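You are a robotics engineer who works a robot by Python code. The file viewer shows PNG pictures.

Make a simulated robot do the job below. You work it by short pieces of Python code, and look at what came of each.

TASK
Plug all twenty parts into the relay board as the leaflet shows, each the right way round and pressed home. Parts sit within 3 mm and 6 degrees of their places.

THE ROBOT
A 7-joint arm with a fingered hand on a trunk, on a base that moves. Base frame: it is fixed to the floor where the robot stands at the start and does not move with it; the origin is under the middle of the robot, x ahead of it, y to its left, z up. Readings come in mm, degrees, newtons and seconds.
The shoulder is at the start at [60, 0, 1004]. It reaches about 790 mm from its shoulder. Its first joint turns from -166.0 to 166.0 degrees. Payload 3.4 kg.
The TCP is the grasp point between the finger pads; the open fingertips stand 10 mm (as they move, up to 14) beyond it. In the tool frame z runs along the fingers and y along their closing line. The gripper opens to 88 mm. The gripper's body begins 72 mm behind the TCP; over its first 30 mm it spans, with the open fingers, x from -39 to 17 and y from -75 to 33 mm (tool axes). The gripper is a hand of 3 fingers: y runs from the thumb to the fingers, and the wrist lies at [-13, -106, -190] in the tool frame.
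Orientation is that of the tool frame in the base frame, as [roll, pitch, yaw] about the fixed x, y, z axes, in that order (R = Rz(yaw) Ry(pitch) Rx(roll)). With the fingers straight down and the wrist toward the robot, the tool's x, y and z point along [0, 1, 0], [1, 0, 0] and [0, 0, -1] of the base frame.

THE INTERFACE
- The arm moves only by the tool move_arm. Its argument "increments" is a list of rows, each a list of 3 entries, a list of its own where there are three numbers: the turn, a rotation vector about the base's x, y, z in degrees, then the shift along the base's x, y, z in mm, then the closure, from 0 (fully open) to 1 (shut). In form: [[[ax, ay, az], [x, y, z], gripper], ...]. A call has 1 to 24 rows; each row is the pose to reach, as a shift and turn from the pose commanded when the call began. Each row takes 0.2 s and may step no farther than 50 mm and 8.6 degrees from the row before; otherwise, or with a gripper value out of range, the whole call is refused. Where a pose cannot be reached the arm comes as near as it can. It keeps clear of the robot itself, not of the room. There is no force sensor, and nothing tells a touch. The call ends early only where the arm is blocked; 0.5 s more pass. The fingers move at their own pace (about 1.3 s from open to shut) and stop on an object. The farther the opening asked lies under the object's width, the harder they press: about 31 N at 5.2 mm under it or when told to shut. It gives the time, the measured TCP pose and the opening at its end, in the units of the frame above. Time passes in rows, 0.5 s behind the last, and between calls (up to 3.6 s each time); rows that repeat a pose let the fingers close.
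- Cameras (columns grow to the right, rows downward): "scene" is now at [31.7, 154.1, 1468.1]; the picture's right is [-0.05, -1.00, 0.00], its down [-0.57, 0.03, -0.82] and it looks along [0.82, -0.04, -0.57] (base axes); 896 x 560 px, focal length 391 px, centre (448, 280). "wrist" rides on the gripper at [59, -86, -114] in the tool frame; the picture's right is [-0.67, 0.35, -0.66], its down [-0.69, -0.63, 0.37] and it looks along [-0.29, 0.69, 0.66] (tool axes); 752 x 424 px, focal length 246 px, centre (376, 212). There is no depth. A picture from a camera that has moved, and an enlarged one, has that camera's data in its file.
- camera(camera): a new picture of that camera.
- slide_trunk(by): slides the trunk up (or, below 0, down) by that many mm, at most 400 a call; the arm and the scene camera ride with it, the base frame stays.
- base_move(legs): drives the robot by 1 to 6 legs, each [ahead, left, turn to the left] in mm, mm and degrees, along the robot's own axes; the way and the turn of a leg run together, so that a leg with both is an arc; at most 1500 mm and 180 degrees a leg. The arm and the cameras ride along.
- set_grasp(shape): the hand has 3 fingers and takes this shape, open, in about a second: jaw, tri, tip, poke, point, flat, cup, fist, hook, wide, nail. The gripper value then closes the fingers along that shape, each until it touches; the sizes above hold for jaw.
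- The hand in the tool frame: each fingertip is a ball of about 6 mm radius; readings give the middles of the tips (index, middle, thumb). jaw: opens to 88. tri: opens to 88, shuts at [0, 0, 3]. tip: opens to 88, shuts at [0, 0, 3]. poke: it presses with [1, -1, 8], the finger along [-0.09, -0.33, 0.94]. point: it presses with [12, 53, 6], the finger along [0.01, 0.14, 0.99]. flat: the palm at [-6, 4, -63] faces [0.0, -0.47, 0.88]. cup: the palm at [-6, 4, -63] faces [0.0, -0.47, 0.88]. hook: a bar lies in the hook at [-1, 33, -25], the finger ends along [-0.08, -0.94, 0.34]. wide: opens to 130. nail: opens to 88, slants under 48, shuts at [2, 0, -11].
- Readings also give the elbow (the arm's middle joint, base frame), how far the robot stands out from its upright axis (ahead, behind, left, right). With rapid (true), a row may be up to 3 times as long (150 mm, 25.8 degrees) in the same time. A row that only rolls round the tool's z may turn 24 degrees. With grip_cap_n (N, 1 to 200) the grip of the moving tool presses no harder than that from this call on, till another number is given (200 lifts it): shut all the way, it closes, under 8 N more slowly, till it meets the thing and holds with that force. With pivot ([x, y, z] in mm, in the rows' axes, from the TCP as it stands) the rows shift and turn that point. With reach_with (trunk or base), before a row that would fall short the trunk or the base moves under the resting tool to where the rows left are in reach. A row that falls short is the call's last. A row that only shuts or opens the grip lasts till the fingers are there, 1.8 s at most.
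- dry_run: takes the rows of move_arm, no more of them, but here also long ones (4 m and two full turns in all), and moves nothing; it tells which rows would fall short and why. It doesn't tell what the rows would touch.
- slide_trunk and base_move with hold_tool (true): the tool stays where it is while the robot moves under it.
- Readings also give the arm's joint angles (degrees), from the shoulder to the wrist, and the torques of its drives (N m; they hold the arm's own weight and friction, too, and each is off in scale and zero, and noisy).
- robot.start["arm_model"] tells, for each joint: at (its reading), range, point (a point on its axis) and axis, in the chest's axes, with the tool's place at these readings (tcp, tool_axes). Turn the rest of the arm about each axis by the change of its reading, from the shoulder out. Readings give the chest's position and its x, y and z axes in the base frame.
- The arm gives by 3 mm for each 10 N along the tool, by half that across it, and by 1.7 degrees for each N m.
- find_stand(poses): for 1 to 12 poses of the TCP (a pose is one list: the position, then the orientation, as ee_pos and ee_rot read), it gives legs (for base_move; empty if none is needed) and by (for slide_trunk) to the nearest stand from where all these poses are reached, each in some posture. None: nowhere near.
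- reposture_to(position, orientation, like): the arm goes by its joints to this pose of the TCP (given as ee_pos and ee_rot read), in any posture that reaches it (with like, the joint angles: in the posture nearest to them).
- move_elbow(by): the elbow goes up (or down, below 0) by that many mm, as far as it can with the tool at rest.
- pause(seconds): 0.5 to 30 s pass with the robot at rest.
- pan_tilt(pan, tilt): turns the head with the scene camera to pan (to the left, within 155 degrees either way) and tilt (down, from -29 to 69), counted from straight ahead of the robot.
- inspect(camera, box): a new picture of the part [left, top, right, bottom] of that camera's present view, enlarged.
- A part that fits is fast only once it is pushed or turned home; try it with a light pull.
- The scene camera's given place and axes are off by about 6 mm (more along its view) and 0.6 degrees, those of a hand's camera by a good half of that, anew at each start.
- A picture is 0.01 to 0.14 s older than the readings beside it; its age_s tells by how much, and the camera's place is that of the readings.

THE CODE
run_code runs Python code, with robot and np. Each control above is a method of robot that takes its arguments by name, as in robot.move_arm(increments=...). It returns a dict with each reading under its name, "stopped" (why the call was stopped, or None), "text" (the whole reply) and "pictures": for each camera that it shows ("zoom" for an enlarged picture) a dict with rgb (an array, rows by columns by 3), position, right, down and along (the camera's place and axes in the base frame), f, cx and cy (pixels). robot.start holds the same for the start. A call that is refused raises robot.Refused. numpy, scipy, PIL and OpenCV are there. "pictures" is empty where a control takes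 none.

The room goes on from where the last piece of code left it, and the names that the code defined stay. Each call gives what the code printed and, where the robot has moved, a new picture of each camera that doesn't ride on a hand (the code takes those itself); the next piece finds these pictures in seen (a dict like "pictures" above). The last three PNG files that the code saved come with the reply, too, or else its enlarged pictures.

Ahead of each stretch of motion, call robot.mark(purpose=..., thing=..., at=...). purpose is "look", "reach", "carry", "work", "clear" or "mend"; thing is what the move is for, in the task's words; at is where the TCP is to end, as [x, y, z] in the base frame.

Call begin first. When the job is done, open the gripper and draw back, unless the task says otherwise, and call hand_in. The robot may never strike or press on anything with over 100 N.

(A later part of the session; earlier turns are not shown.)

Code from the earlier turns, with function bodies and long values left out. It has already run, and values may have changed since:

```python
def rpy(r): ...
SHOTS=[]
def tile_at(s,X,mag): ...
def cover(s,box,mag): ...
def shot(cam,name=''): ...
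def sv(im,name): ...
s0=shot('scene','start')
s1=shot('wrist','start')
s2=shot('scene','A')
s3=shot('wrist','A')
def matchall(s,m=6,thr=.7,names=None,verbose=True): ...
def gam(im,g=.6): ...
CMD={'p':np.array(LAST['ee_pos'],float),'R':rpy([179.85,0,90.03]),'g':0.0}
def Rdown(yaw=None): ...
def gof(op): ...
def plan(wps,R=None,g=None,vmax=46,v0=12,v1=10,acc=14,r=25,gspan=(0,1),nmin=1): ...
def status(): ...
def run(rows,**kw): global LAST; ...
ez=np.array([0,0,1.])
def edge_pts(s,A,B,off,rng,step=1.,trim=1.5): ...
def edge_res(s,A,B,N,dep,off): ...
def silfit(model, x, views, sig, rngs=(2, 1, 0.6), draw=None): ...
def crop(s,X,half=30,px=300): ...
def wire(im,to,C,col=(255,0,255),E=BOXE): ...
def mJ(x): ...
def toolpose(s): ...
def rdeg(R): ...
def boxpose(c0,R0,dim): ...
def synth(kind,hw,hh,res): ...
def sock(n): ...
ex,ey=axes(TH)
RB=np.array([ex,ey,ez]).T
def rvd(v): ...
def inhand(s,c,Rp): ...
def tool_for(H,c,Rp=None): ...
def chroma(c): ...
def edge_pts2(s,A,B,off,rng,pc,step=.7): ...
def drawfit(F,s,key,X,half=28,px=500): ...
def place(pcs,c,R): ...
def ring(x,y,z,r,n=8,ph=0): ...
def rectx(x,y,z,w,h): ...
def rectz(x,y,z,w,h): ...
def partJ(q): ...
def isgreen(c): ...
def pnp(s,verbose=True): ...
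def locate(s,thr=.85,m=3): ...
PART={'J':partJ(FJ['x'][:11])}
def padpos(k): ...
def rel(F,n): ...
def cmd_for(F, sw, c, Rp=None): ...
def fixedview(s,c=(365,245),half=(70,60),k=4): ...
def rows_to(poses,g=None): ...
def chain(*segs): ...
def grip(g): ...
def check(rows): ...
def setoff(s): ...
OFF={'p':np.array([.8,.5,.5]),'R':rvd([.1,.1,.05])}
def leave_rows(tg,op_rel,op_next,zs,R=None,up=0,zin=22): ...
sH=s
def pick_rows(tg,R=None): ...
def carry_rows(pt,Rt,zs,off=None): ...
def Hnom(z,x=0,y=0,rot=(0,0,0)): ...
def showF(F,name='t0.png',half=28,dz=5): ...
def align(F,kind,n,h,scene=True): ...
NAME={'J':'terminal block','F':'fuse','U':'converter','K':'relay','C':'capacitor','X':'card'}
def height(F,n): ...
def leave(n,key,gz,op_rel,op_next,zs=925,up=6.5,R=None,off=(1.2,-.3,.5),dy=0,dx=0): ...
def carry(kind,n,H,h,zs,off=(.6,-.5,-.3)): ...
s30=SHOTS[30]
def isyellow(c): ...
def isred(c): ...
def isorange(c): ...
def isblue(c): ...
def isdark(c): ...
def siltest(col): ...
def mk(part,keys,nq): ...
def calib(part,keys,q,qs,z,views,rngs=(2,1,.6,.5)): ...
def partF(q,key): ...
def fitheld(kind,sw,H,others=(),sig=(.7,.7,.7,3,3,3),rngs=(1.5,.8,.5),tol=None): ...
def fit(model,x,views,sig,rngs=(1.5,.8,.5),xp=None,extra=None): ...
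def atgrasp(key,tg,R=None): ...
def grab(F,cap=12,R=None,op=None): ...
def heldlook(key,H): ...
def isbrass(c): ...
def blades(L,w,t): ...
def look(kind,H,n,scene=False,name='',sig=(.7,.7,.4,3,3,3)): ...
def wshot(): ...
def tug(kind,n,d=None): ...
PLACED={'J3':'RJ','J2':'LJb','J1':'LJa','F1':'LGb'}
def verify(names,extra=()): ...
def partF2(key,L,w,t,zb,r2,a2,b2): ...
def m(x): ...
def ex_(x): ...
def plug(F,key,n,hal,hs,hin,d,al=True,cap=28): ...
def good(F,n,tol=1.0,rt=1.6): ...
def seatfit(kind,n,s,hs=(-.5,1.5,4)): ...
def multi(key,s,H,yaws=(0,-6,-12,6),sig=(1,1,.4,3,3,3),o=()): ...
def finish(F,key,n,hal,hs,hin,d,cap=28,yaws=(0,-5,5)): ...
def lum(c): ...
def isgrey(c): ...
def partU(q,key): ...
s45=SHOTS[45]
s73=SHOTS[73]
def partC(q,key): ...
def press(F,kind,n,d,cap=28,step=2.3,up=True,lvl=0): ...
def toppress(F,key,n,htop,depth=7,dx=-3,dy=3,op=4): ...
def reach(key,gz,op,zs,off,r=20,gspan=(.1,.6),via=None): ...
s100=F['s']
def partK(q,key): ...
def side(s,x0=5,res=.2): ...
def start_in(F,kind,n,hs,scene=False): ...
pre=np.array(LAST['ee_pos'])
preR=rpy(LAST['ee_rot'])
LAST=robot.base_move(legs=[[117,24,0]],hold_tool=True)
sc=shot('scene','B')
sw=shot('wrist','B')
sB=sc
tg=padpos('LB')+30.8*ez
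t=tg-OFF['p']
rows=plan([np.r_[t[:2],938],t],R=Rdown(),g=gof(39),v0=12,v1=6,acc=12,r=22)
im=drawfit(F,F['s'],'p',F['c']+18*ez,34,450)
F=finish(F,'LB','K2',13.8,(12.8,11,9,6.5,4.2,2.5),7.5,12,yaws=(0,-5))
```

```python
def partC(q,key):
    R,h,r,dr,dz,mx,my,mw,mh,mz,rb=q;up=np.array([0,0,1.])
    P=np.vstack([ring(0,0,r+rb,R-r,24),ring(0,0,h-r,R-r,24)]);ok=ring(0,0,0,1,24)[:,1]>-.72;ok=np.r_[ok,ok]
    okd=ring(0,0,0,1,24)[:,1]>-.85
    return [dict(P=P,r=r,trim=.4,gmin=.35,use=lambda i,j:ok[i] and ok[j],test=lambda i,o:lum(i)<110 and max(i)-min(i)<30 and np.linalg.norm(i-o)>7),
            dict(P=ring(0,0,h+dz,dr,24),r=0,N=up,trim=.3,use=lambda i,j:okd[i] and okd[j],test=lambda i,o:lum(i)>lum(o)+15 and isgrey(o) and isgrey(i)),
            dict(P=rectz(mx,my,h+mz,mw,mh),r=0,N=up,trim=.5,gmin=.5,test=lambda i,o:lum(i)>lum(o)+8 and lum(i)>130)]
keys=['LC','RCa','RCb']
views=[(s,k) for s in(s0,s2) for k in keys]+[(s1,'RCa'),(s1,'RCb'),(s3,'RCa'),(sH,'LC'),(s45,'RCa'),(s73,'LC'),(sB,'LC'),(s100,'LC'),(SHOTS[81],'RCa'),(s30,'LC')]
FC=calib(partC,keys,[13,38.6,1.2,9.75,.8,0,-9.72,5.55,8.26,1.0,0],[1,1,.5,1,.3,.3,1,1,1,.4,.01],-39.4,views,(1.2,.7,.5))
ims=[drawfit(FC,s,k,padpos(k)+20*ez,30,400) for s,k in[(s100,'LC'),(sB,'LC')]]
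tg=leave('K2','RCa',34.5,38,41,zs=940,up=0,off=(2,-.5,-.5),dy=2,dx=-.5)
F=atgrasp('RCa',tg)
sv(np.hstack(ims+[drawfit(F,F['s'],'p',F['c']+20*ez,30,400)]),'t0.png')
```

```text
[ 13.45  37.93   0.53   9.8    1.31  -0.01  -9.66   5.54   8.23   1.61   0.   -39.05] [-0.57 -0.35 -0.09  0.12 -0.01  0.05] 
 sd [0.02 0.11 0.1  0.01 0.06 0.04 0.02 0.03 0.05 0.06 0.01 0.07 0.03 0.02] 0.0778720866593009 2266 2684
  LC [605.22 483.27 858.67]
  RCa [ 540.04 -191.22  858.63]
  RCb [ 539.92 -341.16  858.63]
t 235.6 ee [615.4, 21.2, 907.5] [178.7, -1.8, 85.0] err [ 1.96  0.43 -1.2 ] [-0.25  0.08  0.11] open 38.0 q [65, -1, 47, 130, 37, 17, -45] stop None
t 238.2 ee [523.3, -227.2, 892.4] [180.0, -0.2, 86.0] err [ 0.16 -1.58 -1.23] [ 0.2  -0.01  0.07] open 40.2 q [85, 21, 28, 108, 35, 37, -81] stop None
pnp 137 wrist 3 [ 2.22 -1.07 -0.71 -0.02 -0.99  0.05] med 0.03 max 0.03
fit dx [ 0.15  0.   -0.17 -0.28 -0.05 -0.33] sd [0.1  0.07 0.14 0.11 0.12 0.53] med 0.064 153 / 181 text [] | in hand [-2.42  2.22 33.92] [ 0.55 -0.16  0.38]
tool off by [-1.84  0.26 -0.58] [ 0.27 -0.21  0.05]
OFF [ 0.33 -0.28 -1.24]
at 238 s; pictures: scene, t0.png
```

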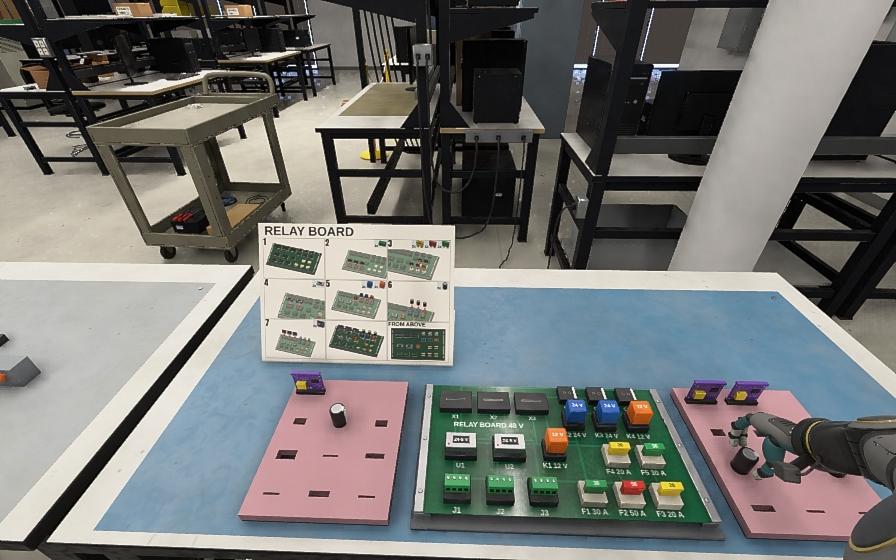

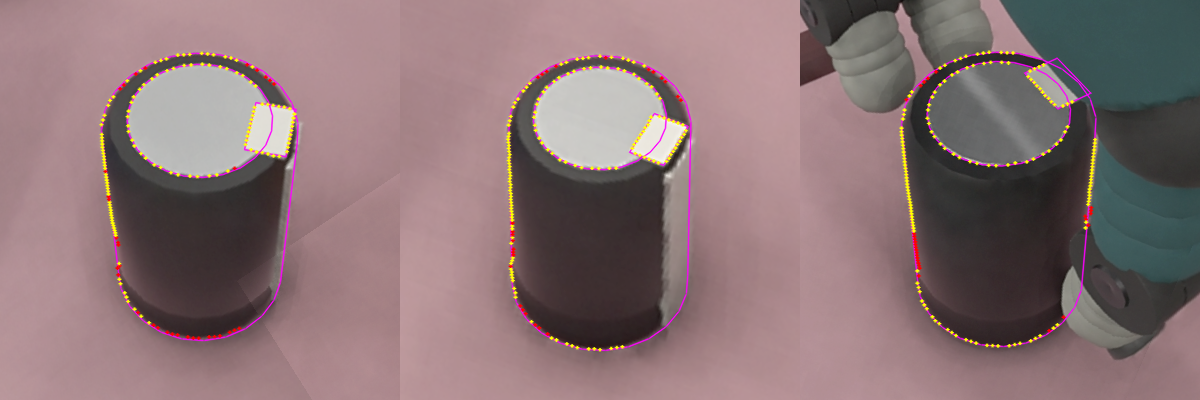

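```python
s137=F['s']
def partC(q,key):
    R,h,r,dr,dz,mx,my,mw,mh,mz,R2,hb=q;up=np.array([0,0,1.])
    ok=ring(0,0,0,1,24)[:,1]>-.72;ok=np.r_[ok,ok];okd=ring(0,0,0,1,24)[:,1]>-.85
    t=lambda i,o:lum(i)<110 and max(i)-min(i)<30 and np.linalg.norm(i-o)>7
    return [dict(P=np.vstack([ring(0,0,hb+4,R-r,24),ring(0,0,h-r,R-r,24)]),r=r,trim=.4,gmin=.35,use=lambda i,j:ok[i] and ok[j] and(i>=24 or j>=24),test=t),
            dict(P=np.vstack([ring(0,0,.4,R2-.4,24),ring(0,0,hb,R2-.4,24)]),r=.4,trim=.4,gmin=.35,use=lambda i,j:ok[i] and ok[j] and(i<24 or j<24),test=t),
            dict(P=ring(0,0,h+dz,dr,24),r=0,N=up,trim=.3,use=lambda i,j:okd[i] and okd[j],test=lambda i,o:lum(i)>lum(o)+12 and isgrey(o) and isgrey(i)),
            dict(P=rectz(mx,my,h+mz,mw,mh),r=0,N=up,trim=.5,gmin=.5,test=lambda i,o:lum(i)>lum(o)+8 and lum(i)>110)]
FC=calib(partC,keys,[13.3,38.4,1.0,9.8,.9,0,-9.66,5.55,8.23,1.2,13.5,4],[1,1,.5,1,.3,.3,1,1,1,.4,1,.01],-39.3,views+[(s137,'RCa')],(1,.6,.5))
G=fitheld('RCa',s137,inhand(s137,padpos('RCa'),RB),sig=(1,1,.2,.2,.2,1));F['want']=G['c']+34.5*ez+2*ey-.5*ex
grab(F,cap=9,op=36)
F=heldlook('RCa',(np.array([-2,.6,34.3]),G['H'][1]));im=drawfit(F,F['s'],'p',F['c']+20*ez,30,450)
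if F['inl']>.7*F['n']:
    F=carry('RCa','C2',F['H'],16,968,off=(2.2,-.3,-.3))
sv(np.hstack([im]+[drawfit(F,s,'p',F['c']+16*ez,34,450) for s in(F['s'],*F['o'])]),'t0.png')
```

```text
[ 13.37  37.84  -0.03   9.78   1.58  -0.    -9.7    5.54   8.22   1.88  13.23   4.   -39.23] [-0.57 -0.3  -0.08  0.17 -0.    0.09] 
 sd [0.02 0.07 0.1  0.01 0.06 0.04 0.02 0.03 0.05 0.06 0.03 0.01 0.05 0.03 0.02] 0.07104746111517847 2413 2765
  LC [605.22 483.32 858.48]
  RCa [ 540.04 -191.17  858.45]
  RCb [ 539.92 -341.12  858.45]
fit dx [ 0.02  0.04 -0.04 -0.15 -0.15  0.01] sd [0.1  0.07 0.13 0.11 0.12 0.51] med 0.059 159 / 177 text [] | in hand [-2.26  2.16 33.97] [ 0.42 -0.06  0.05]
t 240.1 ee [524.9, -225.1, 892.2] [-179.6, 0.2, 86.0] err [-0.02  0.74 -1.95] [0.08 0.19 0.12] open 21.3 q [84, 21, 28, 108, 34, 37, -80] stop None
[[4.1, 17.7, 3.2], [-9.3, 16.4, 3.7], [0.6, -17.8, 1.2]]
pnp 138 wrist 2 [ 0.06 -0.56 -1.39 -0.38 -0.09  0.69] med 0.06 max 0.07
fit dx [ 0.96  0.03  0.27  0.48  0.21 -2.74] sd [0.16 0.1  0.2  0.13 0.17 0.84] med 0.056 137 / 158 text [] | in hand [-1.73  1.35 34.04] [-0.08 -0.29  2.78]
t 243.3 ee [665.3, -33.6, 928.3] [179.8, 0.1, 88.8] err [ 1.51  1.88 -0.12] [ 0.04  0.19 -0.01] open 20.7 q [54, 13, 34, 111, 15, 24, -34] stop None
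[[5.4, 16.9, 3.4], [-8.8, 15.0, 3.1], [-1.1, -17.4, 2.1]]
pnp 139 wrist 6 [-1.63  0.03 -0.23  0.7   0.85 -0.48] med 0.03 max 0.06
pnp 140 scene 17 [-0.02  0.06 -0.17  0.06 -0.    0.02] med 0.02 max 0.05
fit dx [-0.4  -0.55 -0.1  -0.91  0.83  2.22] sd [0.15 0.09 0.18 0.11 0.14 0.72] med 0.076 201 / 247 text [] | in hand [-2.68  0.53 34.13] [ 0.81 -1.14  0.56]
vs C2 pos [-1.19  0.65 15.59] rot [-0.95  0.92  2.3 ]
at 243 s; pictures: scene, t0.png
```

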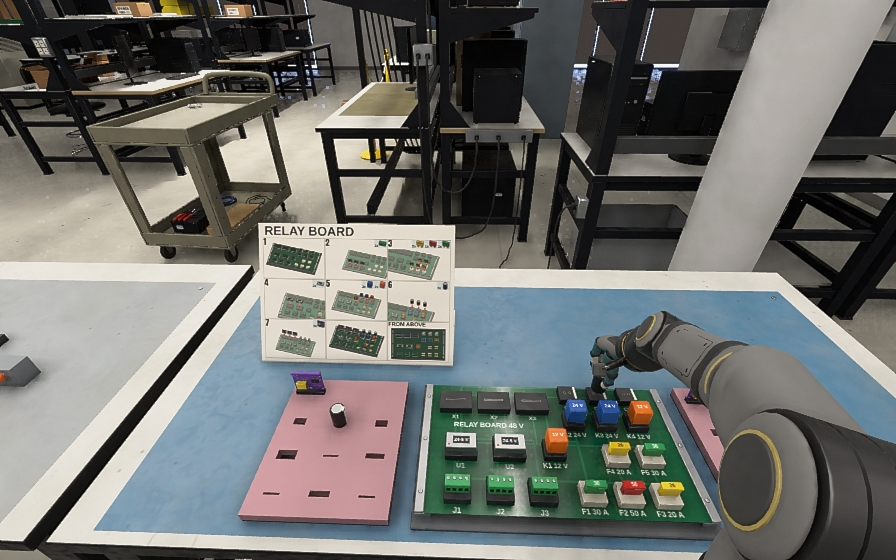

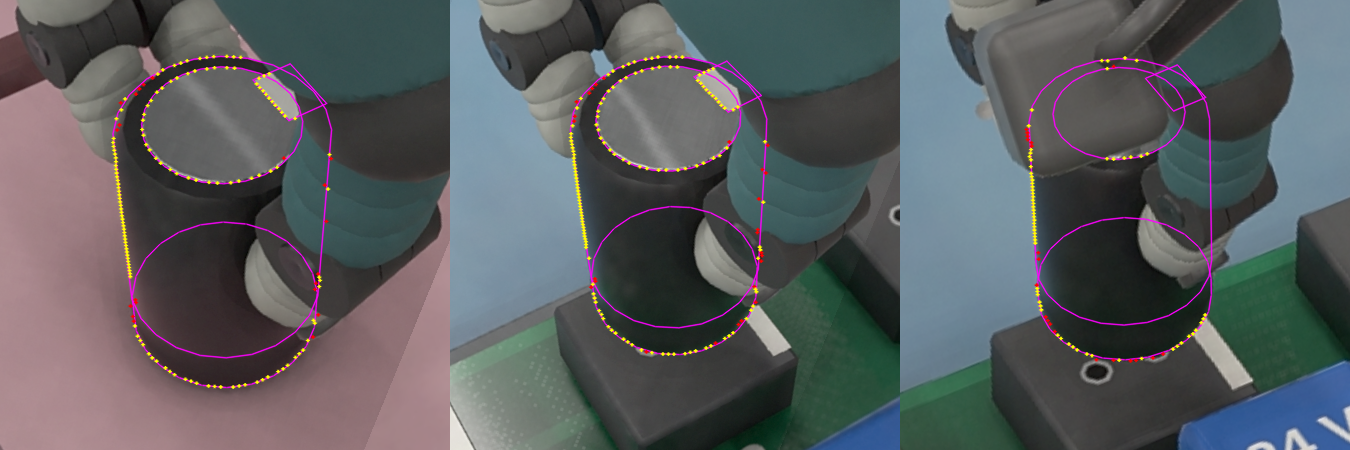

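```python
F=finish(F,'RCa','C2',13.8,(12.8,11,9,6.5,4.2,2.5),7.5,12,yaws=(0,));showF(F,half=34,dz=18)
```

```text
pnp 141 wrist 6 [-1.63  0.03 -0.23  0.7   0.85 -0.48] med 0.03 max 0.06
fit dx [ 0.01 -0.   -0.01  0.    0.   -0.01] sd [0.16 0.09 0.2  0.13 0.17 0.79] med 0.07 136 / 162 text [] | in hand [-2.68  0.58 34.15] [ 0.8  -1.09  0.22]
vs C2 pos [-1.14  0.65 15.58] rot [-0.94  0.87  2.63]
t 244.1 ee [666.8, -34.9, 925.7] [179.1, -0.5, 86.3] err [ 2.36  1.79 -0.97] [-0.25  0.4   0.13] open 20.5 q [54, 13, 33, 112, 15, 22, -32] stop None
[[5.4, 16.9, 3.4], [-8.8, 15.0, 3.1], [-0.2, -17.5, 1.3]]
pnp 142 wrist 6 [ 0.3  -0.82  0.25 -0.14 -0.23 -0.79] med 0.03 max 0.04
fit dx [-0.05  0.02  0.06 -0.03 -0.   -0.01] sd [0.18 0.1  0.21 0.14 0.18 0.9 ] med 0.051 119 / 140 text [] | in hand [-2.11  0.47 34.1 ] [ 0.71 -1.17  1.53]
vs C2 pos [-0.04 -0.62 13.92] rot [-0.15  0.11 -1.09]
t 245.9 ee [666.6, -36.7, 917.1] [178.4, -1.0, 87.4] err [ 2.18 -0.52  1.85] [ 0.06 -0.21  0.12] open 20.1 q [56, 14, 35, 112, 18, 20, -36] stop None
[-0.58, -4.17, 0.27, -2.73, -0.17, 0.18, 0.06]
pnp 143 wrist 6 [-0.73  1.57  2.09  0.07 -0.38  0.36] med 0.03 max 0.04
fit dx [-0.39 -0.78  0.47  1.03 -0.42  0.47] sd [0.17 0.09 0.2  0.13 0.18 1.03] med 0.075 132 / 153 text [] | in hand [-2.33  0.33 32.93] [-0.33 -0.75  1.08]
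vs C2 pos [-0.02 -0.43  5.98] rot [ 1.39 -1.03  0.3 ]
t 248.0 ee [669.8, -30.3, 905.8] [178.6, -0.9, 87.7] err [4.91 5.33 2.55] [-0.03 -0.01  0.43] open 11.9 q [54, 16, 34, 113, 16, 19, -35] stop None
[[5.4, 6.4, 1.2], [-10.3, 10.5, 2.0], [7.0, -0.2, -1.7]] [6.24, -4.69, -4.98, -1.56, -1.28, 0.11, -0.31]
pnp 144 wrist 5 [-1.49 -1.29 -0.04 -0.71  0.73 -0.06] med 0.02 max 0.04
seat 26 / 52 in hand [-8.48 -3.59 27.4 ]
vs C2 pos [-0.41 -0.13 -0.4 ] rot [ 0.08  0.4  -0.87]
t 249.3 ee [671.7, -32.2, 908.5] [178.7, -0.8, 87.6] err [6.81 3.43 0.1 ] [-0.13  0.1   0.33] open 4.0 q [54, 16, 34, 112, 16, 19, -35] stop None
[3.67, -5.81, -2.87, -1.53, -0.81, 0.85, -0.15]
pnp 145 wrist 6 [-2.17 -0.05  0.86 -0.71  1.08  0.7 ] med 0.04 max 0.07
seat 24 / 46 in hand [-5.85 -3.75 31.3 ]
vs C2 pos [-0.04 -0.25 -0.92] rot [-0.44  0.06 -0.03]
DONE C2
at 249 s; pictures: scene, t0.png
```

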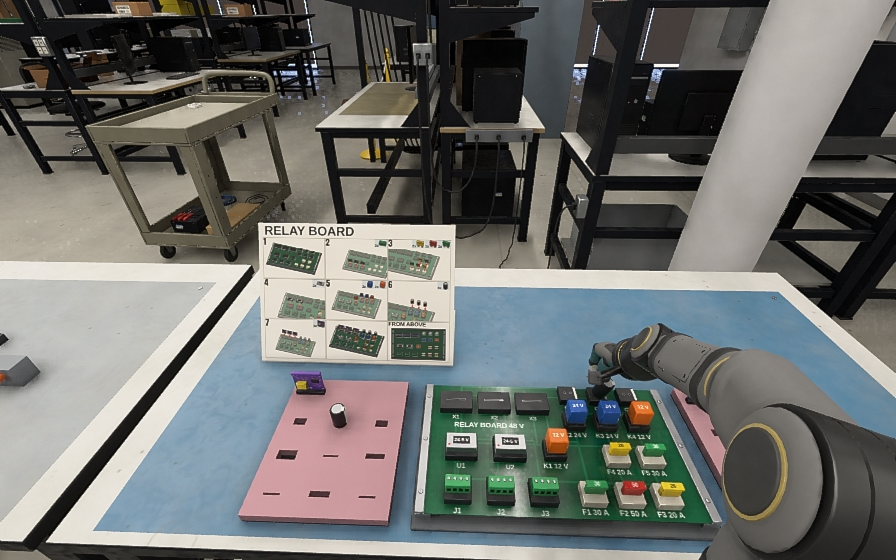

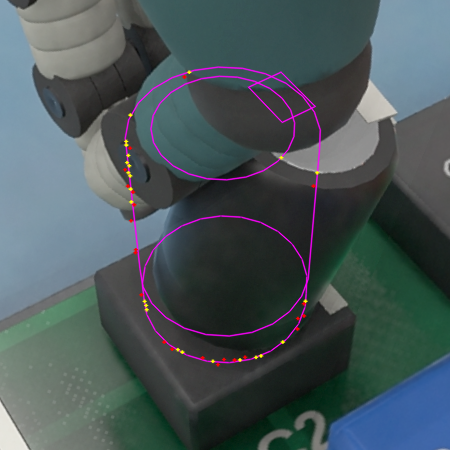

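```python
PLACED.pop('C2',None)
print(LAST['text'])
sw=wshot();tile_at(sw,sock('C2')+20*ez-10*ey,4)
sc=shot('scene');tile_at(sc,sock('C2')+20*ez,6);tile_at(sc,sock('U1'),3.5);locate(sc)
X=sock('C2')+20*ez-6*ey
sv(np.hstack([gam(crop(s,X,45,650)[0],.7) for s in(sw,sc)]),'t0.png')
```

```text
time_s: 249.3
ee_pos: [671.7, -32.2, 908.5]
ee_rot: [178.7, -0.8, 87.6]
opening: 4.0
shape: jaw
fingertips: [[5.0, 7.2, 2.5], [-10.3, 7.6, 3.1], [6.7, 3.2, -2.3]]
joint angles: [54.3, 15.7, 34.0, 112.5, 16.3, 19.2, -35.3]
joint torques: [3.67, -5.81, -2.87, -1.53, -0.81, 0.85, -0.15]
elbow: [297.3, 33.1, 1248.4]
joints allow a turn about the tool's z of: [10.0, -130.0]
trunk travel left (down, up): [-477.0, 113.0]
robot x, y, heading: [163.0, 104.5, -0.4]
stands out: [548.0, 275.0, 275.0, 275.0]
chest position: [165.4, 103.6, 1005.5]
chest axes: [[1.0, -0.0012, -0.0007], [0.0012, 1.0, -0.001], [0.0007, 0.001, 1.0]]
head pan, tilt: [-2.6, 34.9]
pnp 146 wrist 6 [-2.16 -0.05  0.87 -0.71  1.08  0.7 ] med 0.04 max 0.07
pnp 147 scene 17 [-0.05  0.08 -0.08  0.07 -0.01  0.01] med 0.03 max 0.06
at 249 s; pictures: t0.png
```

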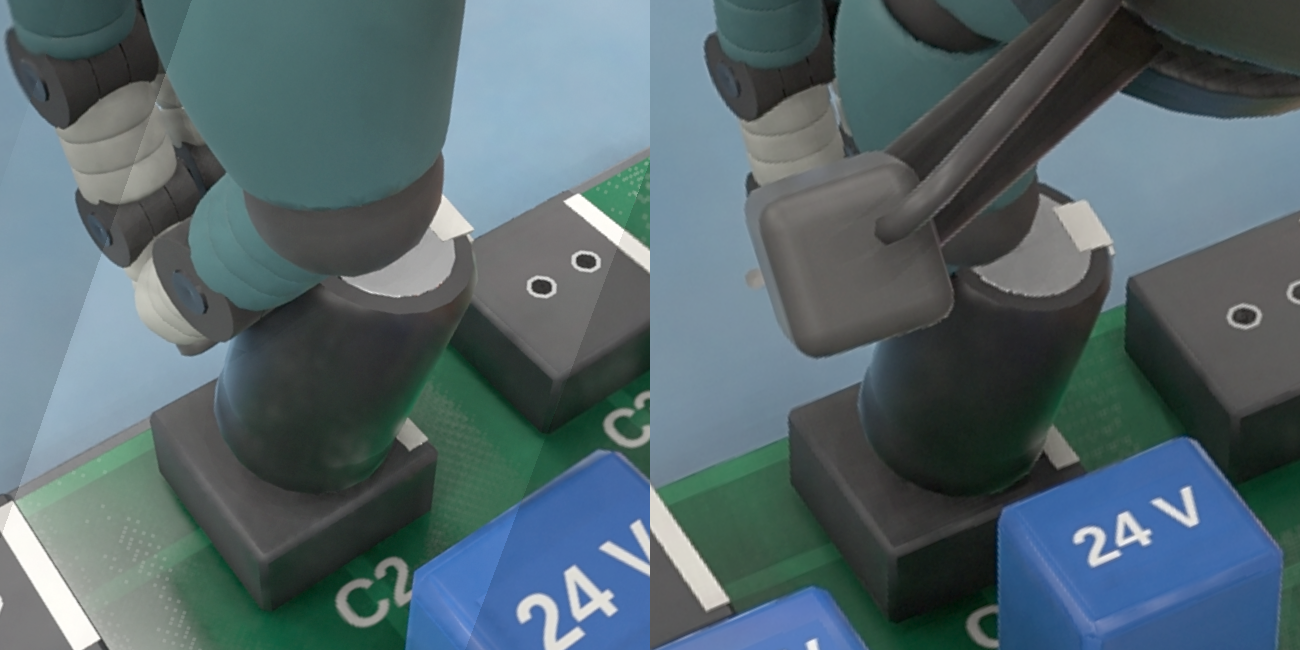

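```python
def capfit(views,inits,key='RCa',n='C2',sig=(3,3,3,6,6,10),rngs=(3,1.5,.8,.5)):
    best=None
    for x0 in inits:
        try: G=fit(lambda x:{'p':place(PART[key],sock(n)+RB@x[:3],rvd(RB@x[3:])@RB)},x0,[(s,'p') for s in views],sig,rngs)
        except Exception as e: print(e);continue
        print(G['x'],G['inl'],G['n'])
        if best is None or G['inl']>best['inl']: best=G
    best['c']=sock(n)+RB@best['x'][:3];best['R']=rvd(RB@best['x'][3:])@RB;return best
G=capfit([sw,sc],[[-1,-3,4,a,b,0] for a,b in[(20,-8),(15,-12),(24,-4),(18,-16)]])
print(G['x'],G['sd'])
p,R=toolpose(sw);print('tool',RB.T@(p-sock('C2')),'tips',[(RB.T@(p+R@t-sock('C2'))).round(1) for t in sw['tips']],'top',RB.T@(G['c']+G['R']@[0,0,39]-sock('C2')),'cmd',RB.T@(CMD['p']-sock('C2')))
sv(np.hstack([drawfit(G,s,'p',X,40,600) for s in(sw,sc)]),'t0.png')
```

```text
[ 0.85 -1.76 -0.73 18.5  -6.77  2.77] 114 187
[-0.83 -1.64  2.61 11.6  -8.96  0.74] 188 251
[-1.7  -0.08  1.8  32.85  1.4   8.31] 70 116
[ -1.05  -0.2    2.84  22.81 -11.75  -7.22] 90 161
[-0.83 -1.64  2.61 11.6  -8.96  0.74] [0.12 0.09 0.19 0.13 0.14 0.47]
tool [ 2.79  5.25 30.54] tips [array([ 9.9, 10.5, 28.3]), array([10.7, -4.8, 27.5]), array([ 5.7, 12. , 33. ])] top [-6.81 -9.49 40.34] cmd [-2.71  1.78 30.31]
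at 249 s; pictures: t0.png
```

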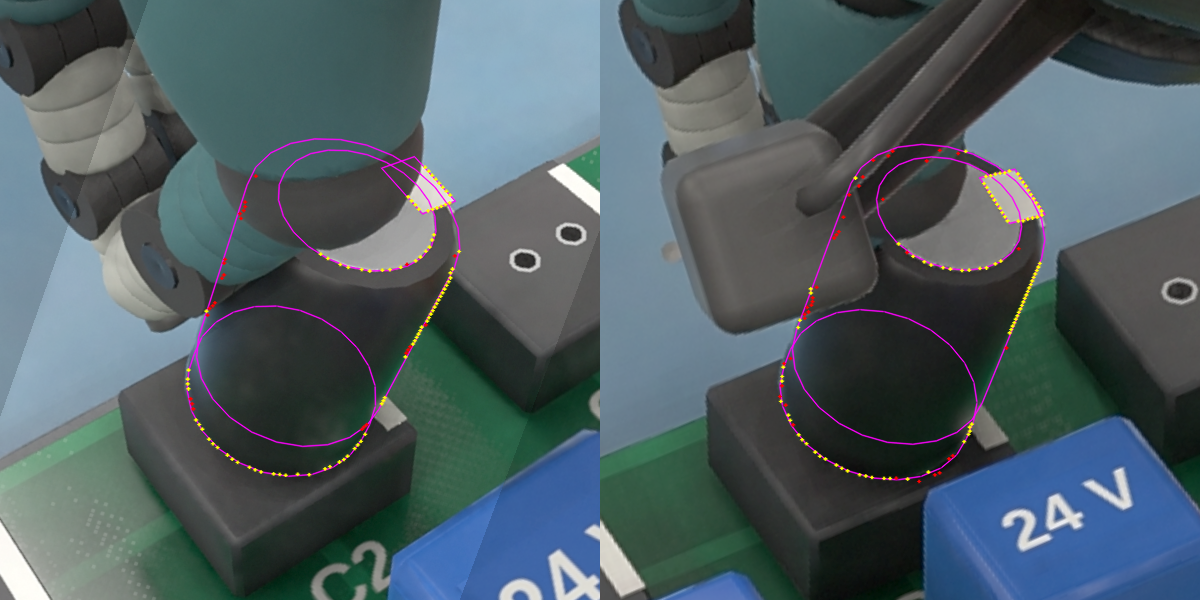

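```python
p0=CMD['p'].copy()
way=[(5,5,.5),(9,10,3),(12,13,10),(11,12,19),(9,9,26)]
robot.mark(purpose='mend',thing='free the leaning capacitor in C2',at=(p0+RB@np.array(way[-1])).tolist())
run(rows_to([(p0+RB@np.array(w),CMD['R']) for w in way],gof(3)),grip_cap_n=8);print(LAST['fingertips'],LAST['joint torques'])
def both(n,X):
    sw=wshot();tile_at(sw,X,4)
    sc=shot('scene');tile_at(sc,X,6);tile_at(sc,sock('U1'),3.5);locate(sc);return sw,sc
sw,sc=both('C2',sock('C2')+20*ez)
G=capfit([sw,sc],[[0,0,0,0,0,0],[-.5,-1,1.5,6,-4,0],[-.8,-1.6,2.6,11.6,-9,0]])
sv(np.hstack([drawfit(G,s,'p',sock('C2')+20*ez,40,600) for s in(sw,sc)]),'t0.png')
```

```text
t 251.0 ee [675.5, -25.9, 931.5] [178.8, -0.9, 87.3] err [ 1.01  1.37 -2.9 ] [-0.02  0.19  0.03] open 2.4 q [51, 13, 32, 110, 14, 23, -31] stop None
[[5.0, 7.2, 2.5], [-9.1, 6.8, 3.5], [-1.2, -10.0, 2.6]] [0.46, -7.39, 0.85, -4.71, 0.17, -0.31, 0.03]
pnp 148 wrist 5 [ 0.73  1.28  0.58  0.35 -0.04  1.14] med 0.02 max 0.04
pnp 149 scene 17 [-0.05  0.08 -0.1   0.08 -0.    0.04] med 0.02 max 0.06
[-0.34 -1.8  -1.63 -0.67 -3.69 -6.78] 57 114
[ 1.88 -3.58  1.11  4.89 -7.38 -7.85] 115 193
[ 0.25 -1.41  4.54 11.85 -8.82 14.28] 117 212
at 251 s; pictures: scene, t0.png
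```

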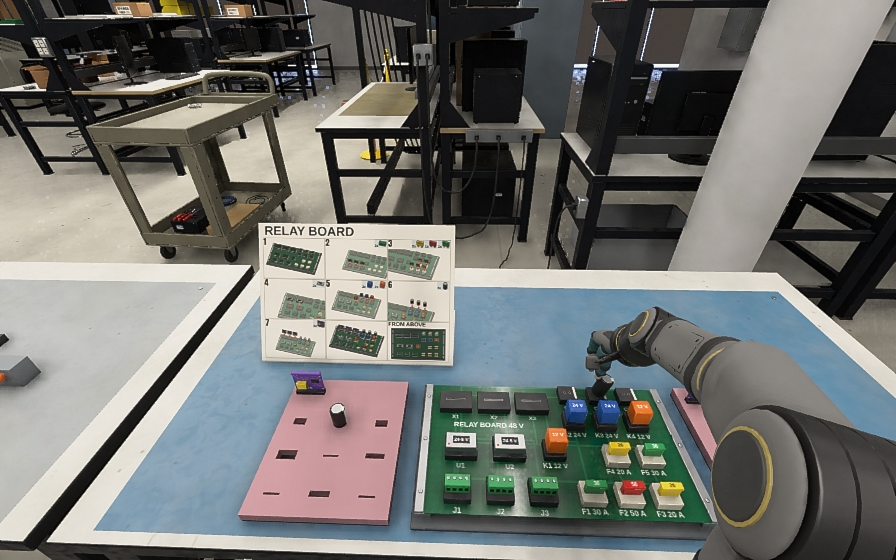

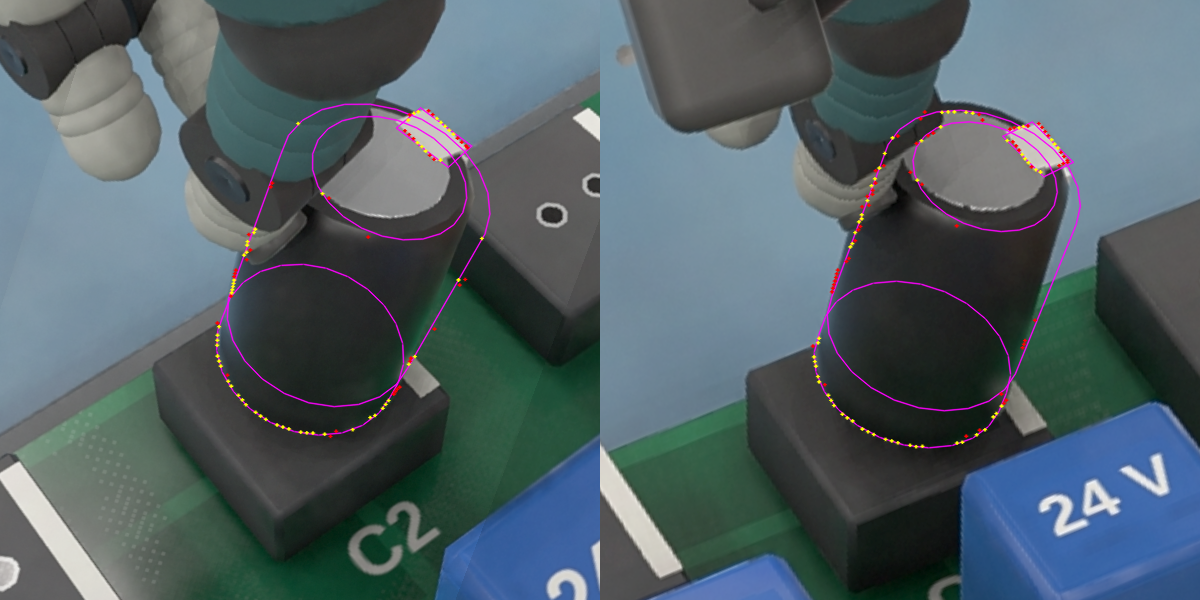

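```python
G=capfit([sw,sc],[[-.5,-1,5,9,-5,0],[0,-1,5,10,-4,0],[0,-1,6,9,-6,0]],rngs=(2,1.2,.8,.5));print(G['x'],G['sd'])
p,R=toolpose(sw);print('tool',RB.T@(p-sock('C2')),'tips',[(RB.T@(p+R@t-sock('C2'))).round(1) for t in sw['tips']],'top',RB.T@(G['c']+G['R']@[0,0,39]-sock('C2')),'cmd',RB.T@(CMD['p']-sock('C2')))
sv(np.hstack([drawfit(G,s,'p',sock('C2')+20*ez,40,600) for s in(sw,sc)]),'t0.png')
```

```text
[-0.21 -1.39  4.16 12.91 -1.7   0.24] 256 340
[-0.21 -1.39  4.16 12.91 -1.7   0.24] 256 340
[-0.22 -1.38  4.17 12.91 -1.71  0.24] 257 340
[-0.22 -1.38  4.17 12.91 -1.71  0.24] [0.09 0.06 0.12 0.12 0.13 0.37]
tool [ 7.49 11.26 54.6 ] tips [array([14.6, 16.5, 52.3]), array([14.6,  2.4, 51.1]), array([-2.4,  9.9, 51.7])] top [ -1.35 -10.1   42.17] cmd [ 6.29 10.78 56.31]
at 251 s; pictures: t0.png
```

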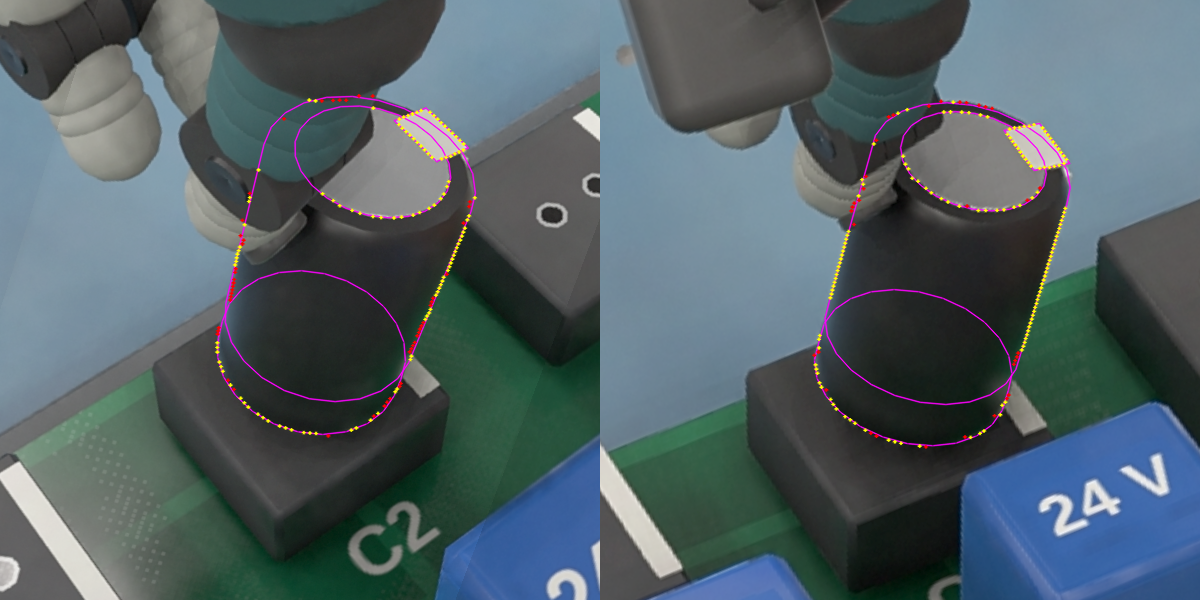

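```python
OFF['p']=toolpose(sw)[0]-CMD['p'];OFF['R']=toolpose(sw)[1]@CMD['R'].T;OFF['p'][2]=-1.2;print(OFF['p'])
R=OFF['R'].T@Rdown();W=lambda w:sock('C2')+RB@np.array(w,float)-OFF['p']
way=[(6,9,60),(0,0,63),(-4.5,-7.5,62),(-4.8,-8.3,59),(-4.8,-8.3,56.5),(-4.8,-8,55),(-4.4,-5.5,54.8),(-4,-2.5,54.5),(-3.6,.3,54),(-3.5,2.2,53.5)]
robot.mark(purpose='mend',thing='set the capacitor upright in C2',at=(W(way[-1])+OFF['p']).tolist())
rows=rows_to([(W(w),R if i else CMD['R']) for i,w in enumerate(way)],gof(1));check(rows)
run(rows,grip_cap_n=8);print(LAST['fingertips'],LAST['joint torques'])
sw,sc=both('C2',sock('C2')+20*ez)
G=capfit([sw,sc],[[0,0,3,0,0,0],[0,-.5,3.5,4,-1,0],[0,-1,4,9,-2,0]],rngs=(2,1.2,.8,.5));print(G['x'],G['sd'])
p,Rt=toolpose(sw);print('tool',RB.T@(p-sock('C2')),'top',RB.T@(G['c']+G['R']@[0,0,39]-sock('C2')))
sv(np.hstack([drawfit(G,s,'p',sock('C2')+24*ez,40,600) for s in(sw,sc)]),'t0.png')
```

```text
[ 1.23  0.39 -1.2 ]
t 253.5 ee [665.4, -34.8, 932.1] [-179.9, -0.1, 86.0] err [ 2.5   0.75 -0.69] [0.05 0.15 0.01] open 0.0 q [51, 12, 30, 111, 14, 24, -30] stop None
[[5.3, 2.3, 3.8], [-9.7, 1.4, 2.8], [-1.1, -3.1, 2.7]] [-0.52, -6.28, 0.98, -3.46, 0.14, -0.1, 0.12]
pnp 150 wrist 6 [ 0.99  1.21 -0.41  0.01 -0.22  0.74] med 0.02 max 0.04
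pnp 151 scene 17 [-0.03  0.12 -0.08  0.07 -0.01  0.03] med 0.02 max 0.06
[-0.23  0.09  3.58 -0.36 -1.55  3.09] 225 259
[-0.22  0.09  3.59 -0.36 -1.57  2.87] 226 260
[-2.01  1.79  7.07  8.56 -2.76  2.99] 107 171
[-0.22  0.09  3.59 -0.36 -1.57  2.87] [0.11 0.07 0.17 0.1  0.12 2.29]
tool [-3.16  2.12 54.99] top [-1.29  0.31 42.57]
at 254 s; pictures: scene, t0.png
```

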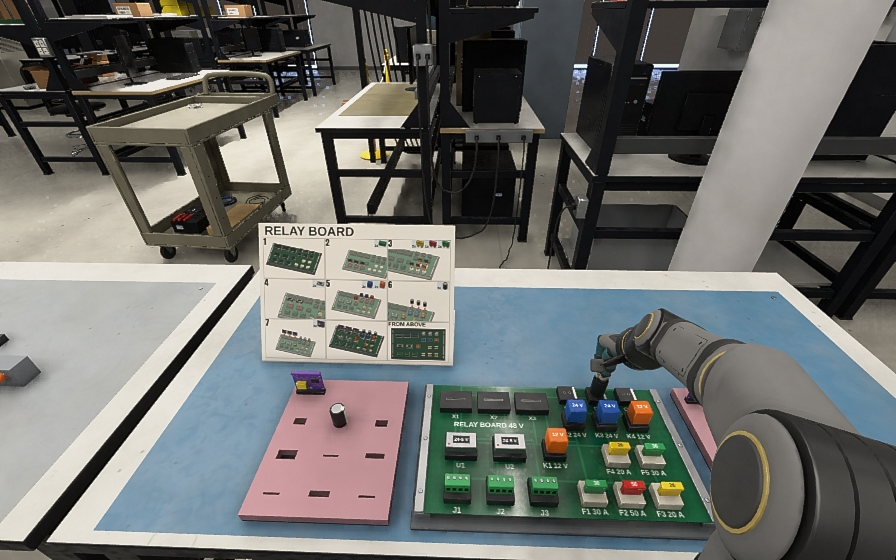

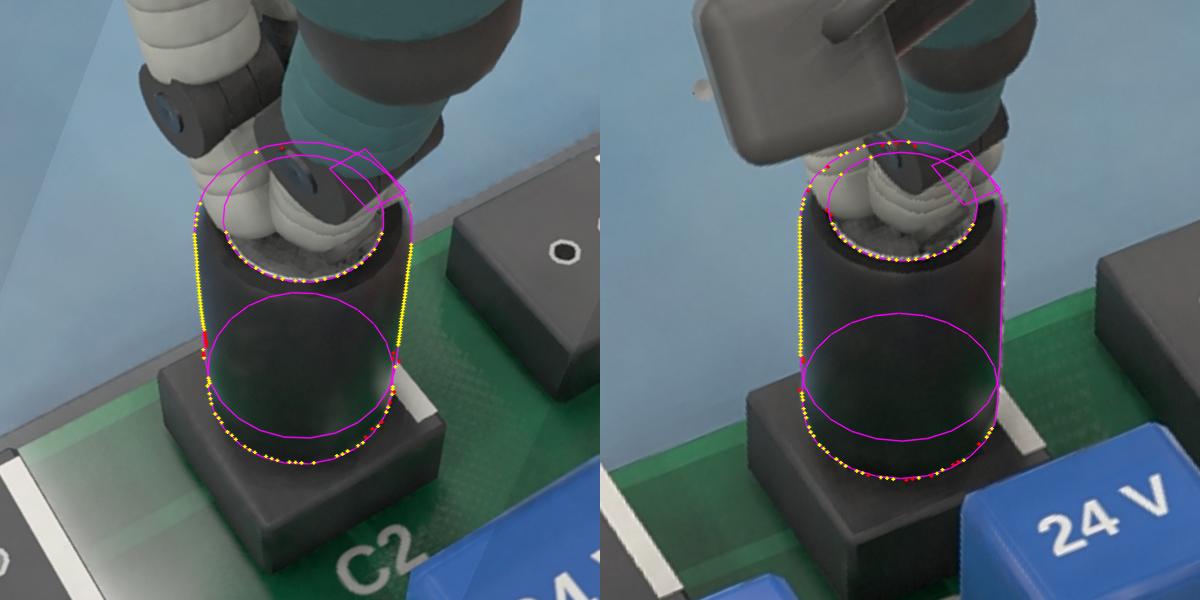

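```python
p0=CMD['p'].copy()
robot.mark(purpose='work',thing='press the capacitor home in C2',at=(p0-4*ez).tolist())
run(rows_to([(p0-h*ez+min(1,h/4)*1.0*ex,CMD['R']) for h in(2,4.3,6.6,9)]));print(LAST['fingertips'],LAST['joint torques'])
sw,sc=both('C2',sock('C2')+20*ez)
G=capfit([sw,sc],[[0,0,-.3,0,0,0],[0,0,2,0,0,0]],rngs=(2,1.2,.8,.5));print(G['x'],G['sd'])
p,Rt=toolpose(sw);print('tool',RB.T@(p-sock('C2')))
sv(np.hstack([drawfit(G,s,'p',sock('C2')+22*ez,40,500) for s in(sw,sc)]),'t0.png')
```

```text
t 254.7 ee [664.9, -34.6, 931.0] [179.8, 0.0, 85.9] err [1.   1.02 7.21] [-0.07 -0.15 -0.09] open 0.0 q [50, 13, 30, 111, 13, 24, -30] stop None
[[5.3, 2.3, 3.8], [-9.7, 1.4, 2.8], [-1.1, -3.1, 2.7]] [-0.53, -0.8, -0.02, 1.41, -0.38, 0.62, -0.03]
pnp 152 wrist 6 [-0.94  0.78  0.37  0.33  0.48  0.52] med 0.02 max 0.04
pnp 153 scene 17 [-0.07  0.08 -0.07  0.05  0.01 -0.  ] med 0.02 max 0.06
[ 0.13 -0.01  0.36 -0.28 -0.25  3.34] 227 267
[ 0.13 -0.01  0.36 -0.27 -0.25  3.29] 227 266
[ 0.13 -0.01  0.36 -0.28 -0.25  3.34] [0.11 0.07 0.17 0.1  0.12 2.21]
tool [-2.18  2.26 52.02]
at 255 s; pictures: scene, t0.png
```

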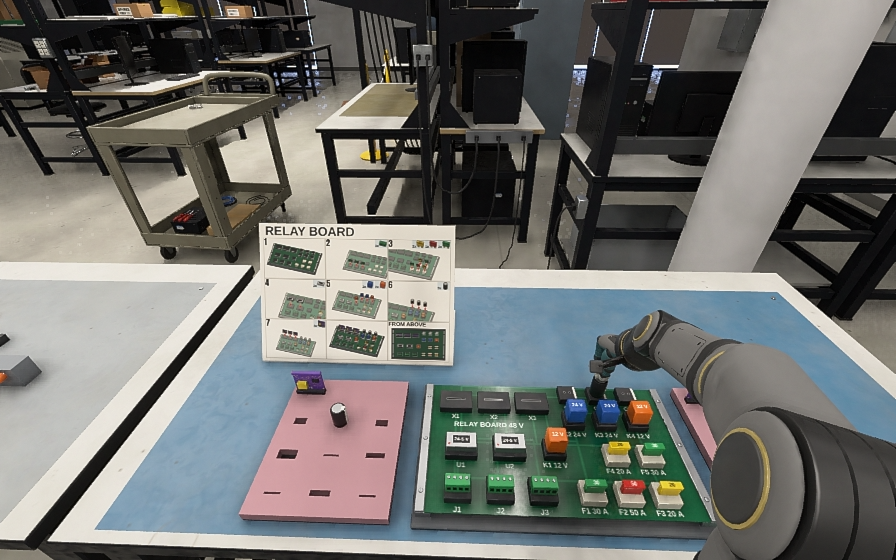

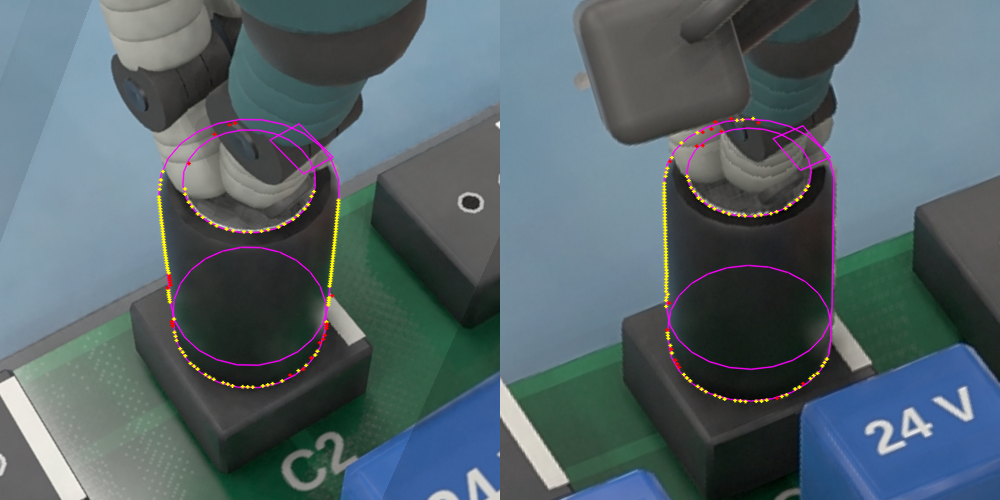

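```python
p0=CMD['p'].copy()
run(rows_to([(p0-2.6*ez,CMD['R'])]));print(LAST['fingertips'],LAST['joint torques'])
sw,sc=both('C2',sock('C2')+20*ez)
G=capfit([sw,sc],[[0,0,0,0,0,0]],rngs=(1.5,.8,.5));print(G['x'],G['sd'])
p,Rt=toolpose(sw);print('tool',RB.T@(p-sock('C2')))
sv(np.hstack([drawfit(G,s,'p',sock('C2')+22*ez,40,400) for s in(sw,sc)]),'t0.png')
```

```text
t 255.2 ee [664.8, -34.7, 930.9] [179.8, 0.0, 85.9] err [0.9  0.92 9.71] [-0.07 -0.15 -0.09] open 0.0 q [50, 13, 30, 111, 13, 24, -30] stop None
[[5.3, 2.3, 3.8], [-9.7, 1.4, 2.8], [-1.1, -3.1, 2.7]] [0.17, 1.44, -0.86, 2.03, -0.65, 0.79, -0.19]
pnp 154 wrist 6 [-0.9   0.69  0.43  0.34  0.53  0.53] med 0.03 max 0.05
pnp 155 scene 17 [-0.01  0.11 -0.04  0.11  0.01  0.11] med 0.02 max 0.06
[ 0.1  -0.02  0.44 -0.31 -0.25  2.86] 228 268
[ 0.1  -0.02  0.44 -0.31 -0.25  2.86] [0.11 0.07 0.18 0.1  0.12 2.03]
tool [-2.21  2.12 51.96]
at 255 s; pictures: scene, t0.png
```

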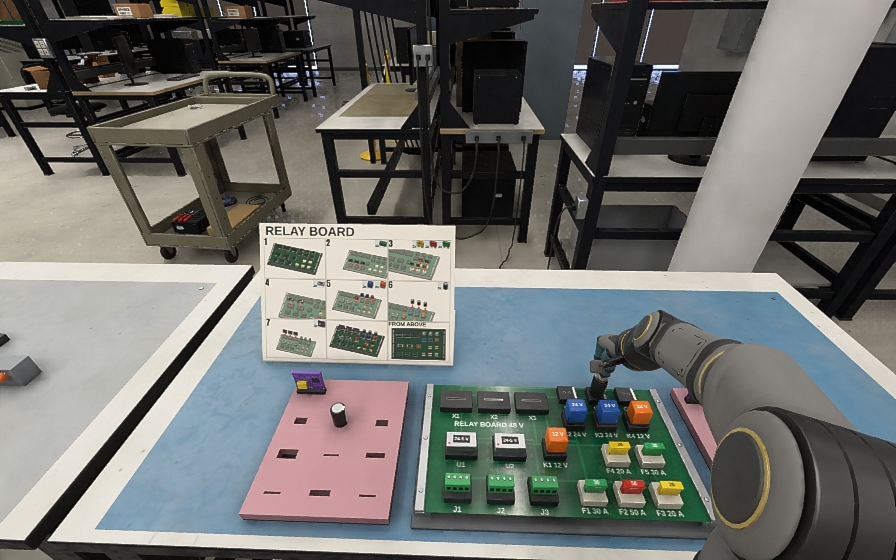

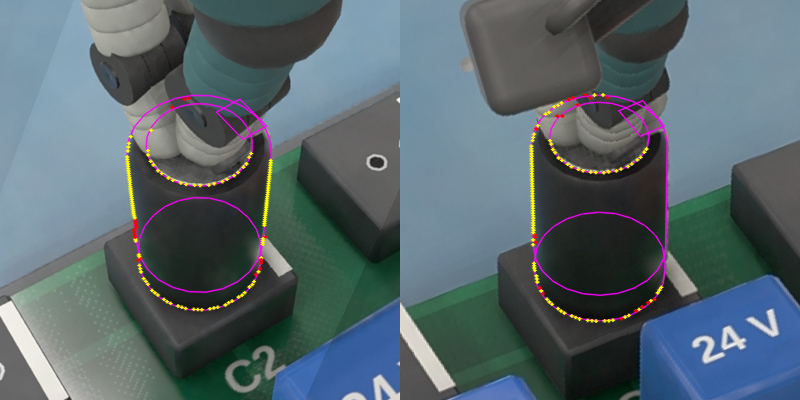

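```python
PLACED['C2']='RCa'
def reach(key,gz,op,zs,off,r=20,gspan=(.15,.6),dx=0,dy=0):
    OFF['p']=np.array(off,float);OFF['R']=rvd([0,0,.05]);tg=padpos(key)+gz*ez+dx*ex+dy*ey;t=tg-OFF['p']
    rows=plan([np.r_[CMD['p'][:2],zs],np.r_[t[:2],zs],t],R=OFF['R'].T@Rdown(),g=gof(op),v0=10,v1=6,acc=12,r=r,gspan=gspan);check(rows)
    robot.mark(purpose='reach',thing=f'{NAME[key]} on the pad',at=tg.tolist())
    run(rows);return tg
tg=reach('RCb',34.5,41,950,(.8,-.6,-1),r=14,dy=1.5,dx=-.7)
F=atgrasp('RCb',tg);im=drawfit(F,F['s'],'p',F['c']+20*ez,30,450)
verify(['C2','K2','K3','K4','K1','U1','U2'])
if F['inl']>.7*F['n']:
    grab(F,cap=8,op=36)
    F=carry('RCb','C3',Hnom(34.3,-2,.5,rot=(.5,-1,.8)),16,968,off=(1.8,.6,-.3))
sv(np.hstack([im]+[drawfit(F,s,'p',F['c']+16*ez,34,450) for s in(F['s'],*F['o'])]),'t0.png')
```

```text
t 259.1 ee [515.9, -374.8, 892.2] [-179.9, 0.0, 86.1] err [ 2.28  0.74 -1.75] [0.01 0.1  0.12] open 40.2 q [82, 49, 23, 63, 19, 55, -74] stop None
no landmarks
fit dx [ 0.87  0.02 -0.13 -0.24 -0.05  0.08] sd [0.12 0.07 0.14 0.11 0.12 0.56] med 0.086 131 / 162 text [] | in hand [-2.45 -0.03 34.04] [0.23 0.03 0.08]
tool off by [ 0.72  0.96 -0.46] [-0.01 -0.02  0.16]
OFF [ 2.47  0.14 -1.58]
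pnp 157 scene 16 [-0.07  0.11 -0.09  0.04  0.02  0.03] med 0.01 max 0.04
C2 [ 0.03  0.07  0.39 -0.05 -0.04 -0.07] 0.19 140 163
K2 [ 0.07  0.38 -0.23  1.11  0.71  0.67] 0.25 128 190
K3 [-0.03  0.1  -0.42  1.13  1.45  0.76] 0.21 183 224
K4 [-0.16  0.02 -0.16  0.71  1.4   0.13] 0.2 171 238
K1 [-0.    0.29 -0.62  1.01  1.79  0.69] 0.29 143 204
U1 [ 0.    0.21 -0.28  0.1   0.14  0.01] 0.22 205 267
U2 [ 0.05  0.26 -0.33  0.57  0.42  0.31] 0.22 233 276
t 260.7 ee [514.1, -375.3, 893.4] [-179.9, 0.0, 86.1] err [ 1.26  1.15 -1.01] [-0.01  0.08  0.28] open 19.8 q [82, 49, 23, 63, 19, 55, -74] stop None
[[6.3, 15.8, 3.4], [-10.7, 15.0, 2.2], [-0.1, -18.5, 2.0]]
t 264.4 ee [662.5, -89.7, 926.9] [179.0, -0.2, 87.1] err [ 1.69  1.54 -1.82] [-0.24  0.12  0.27] open 18.6 q [60, 18, 33, 106, 18, 26, -42] stop None
[[4.7, 14.7, 4.0], [-9.5, 14.9, 2.9], [-0.7, -18.2, 3.2]]
pnp 158 wrist 3 [-0.75 -1.2   0.2  -0.28  0.27 -0.34] med 0.03 max 0.04
pnp 159 scene 16 [-0.07  0.08 -0.13  0.04 -0.   -0.01] med 0.01 max 0.03
fit dx [-0.2   0.01  0.   -1.65 -0.48  1.5 ] sd [0.14 0.09 0.18 0.1  0.14 1.04] med 0.06 207 / 246 text [] | in hand [-2.85  0.61 34.22] [ 2.14 -0.53 -0.71]
vs C3 pos [-0.1  -0.57 14.93] rot [-1.92 -0.5   1.71]
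at 264 s; pictures: scene, t1.png, t0.png
```

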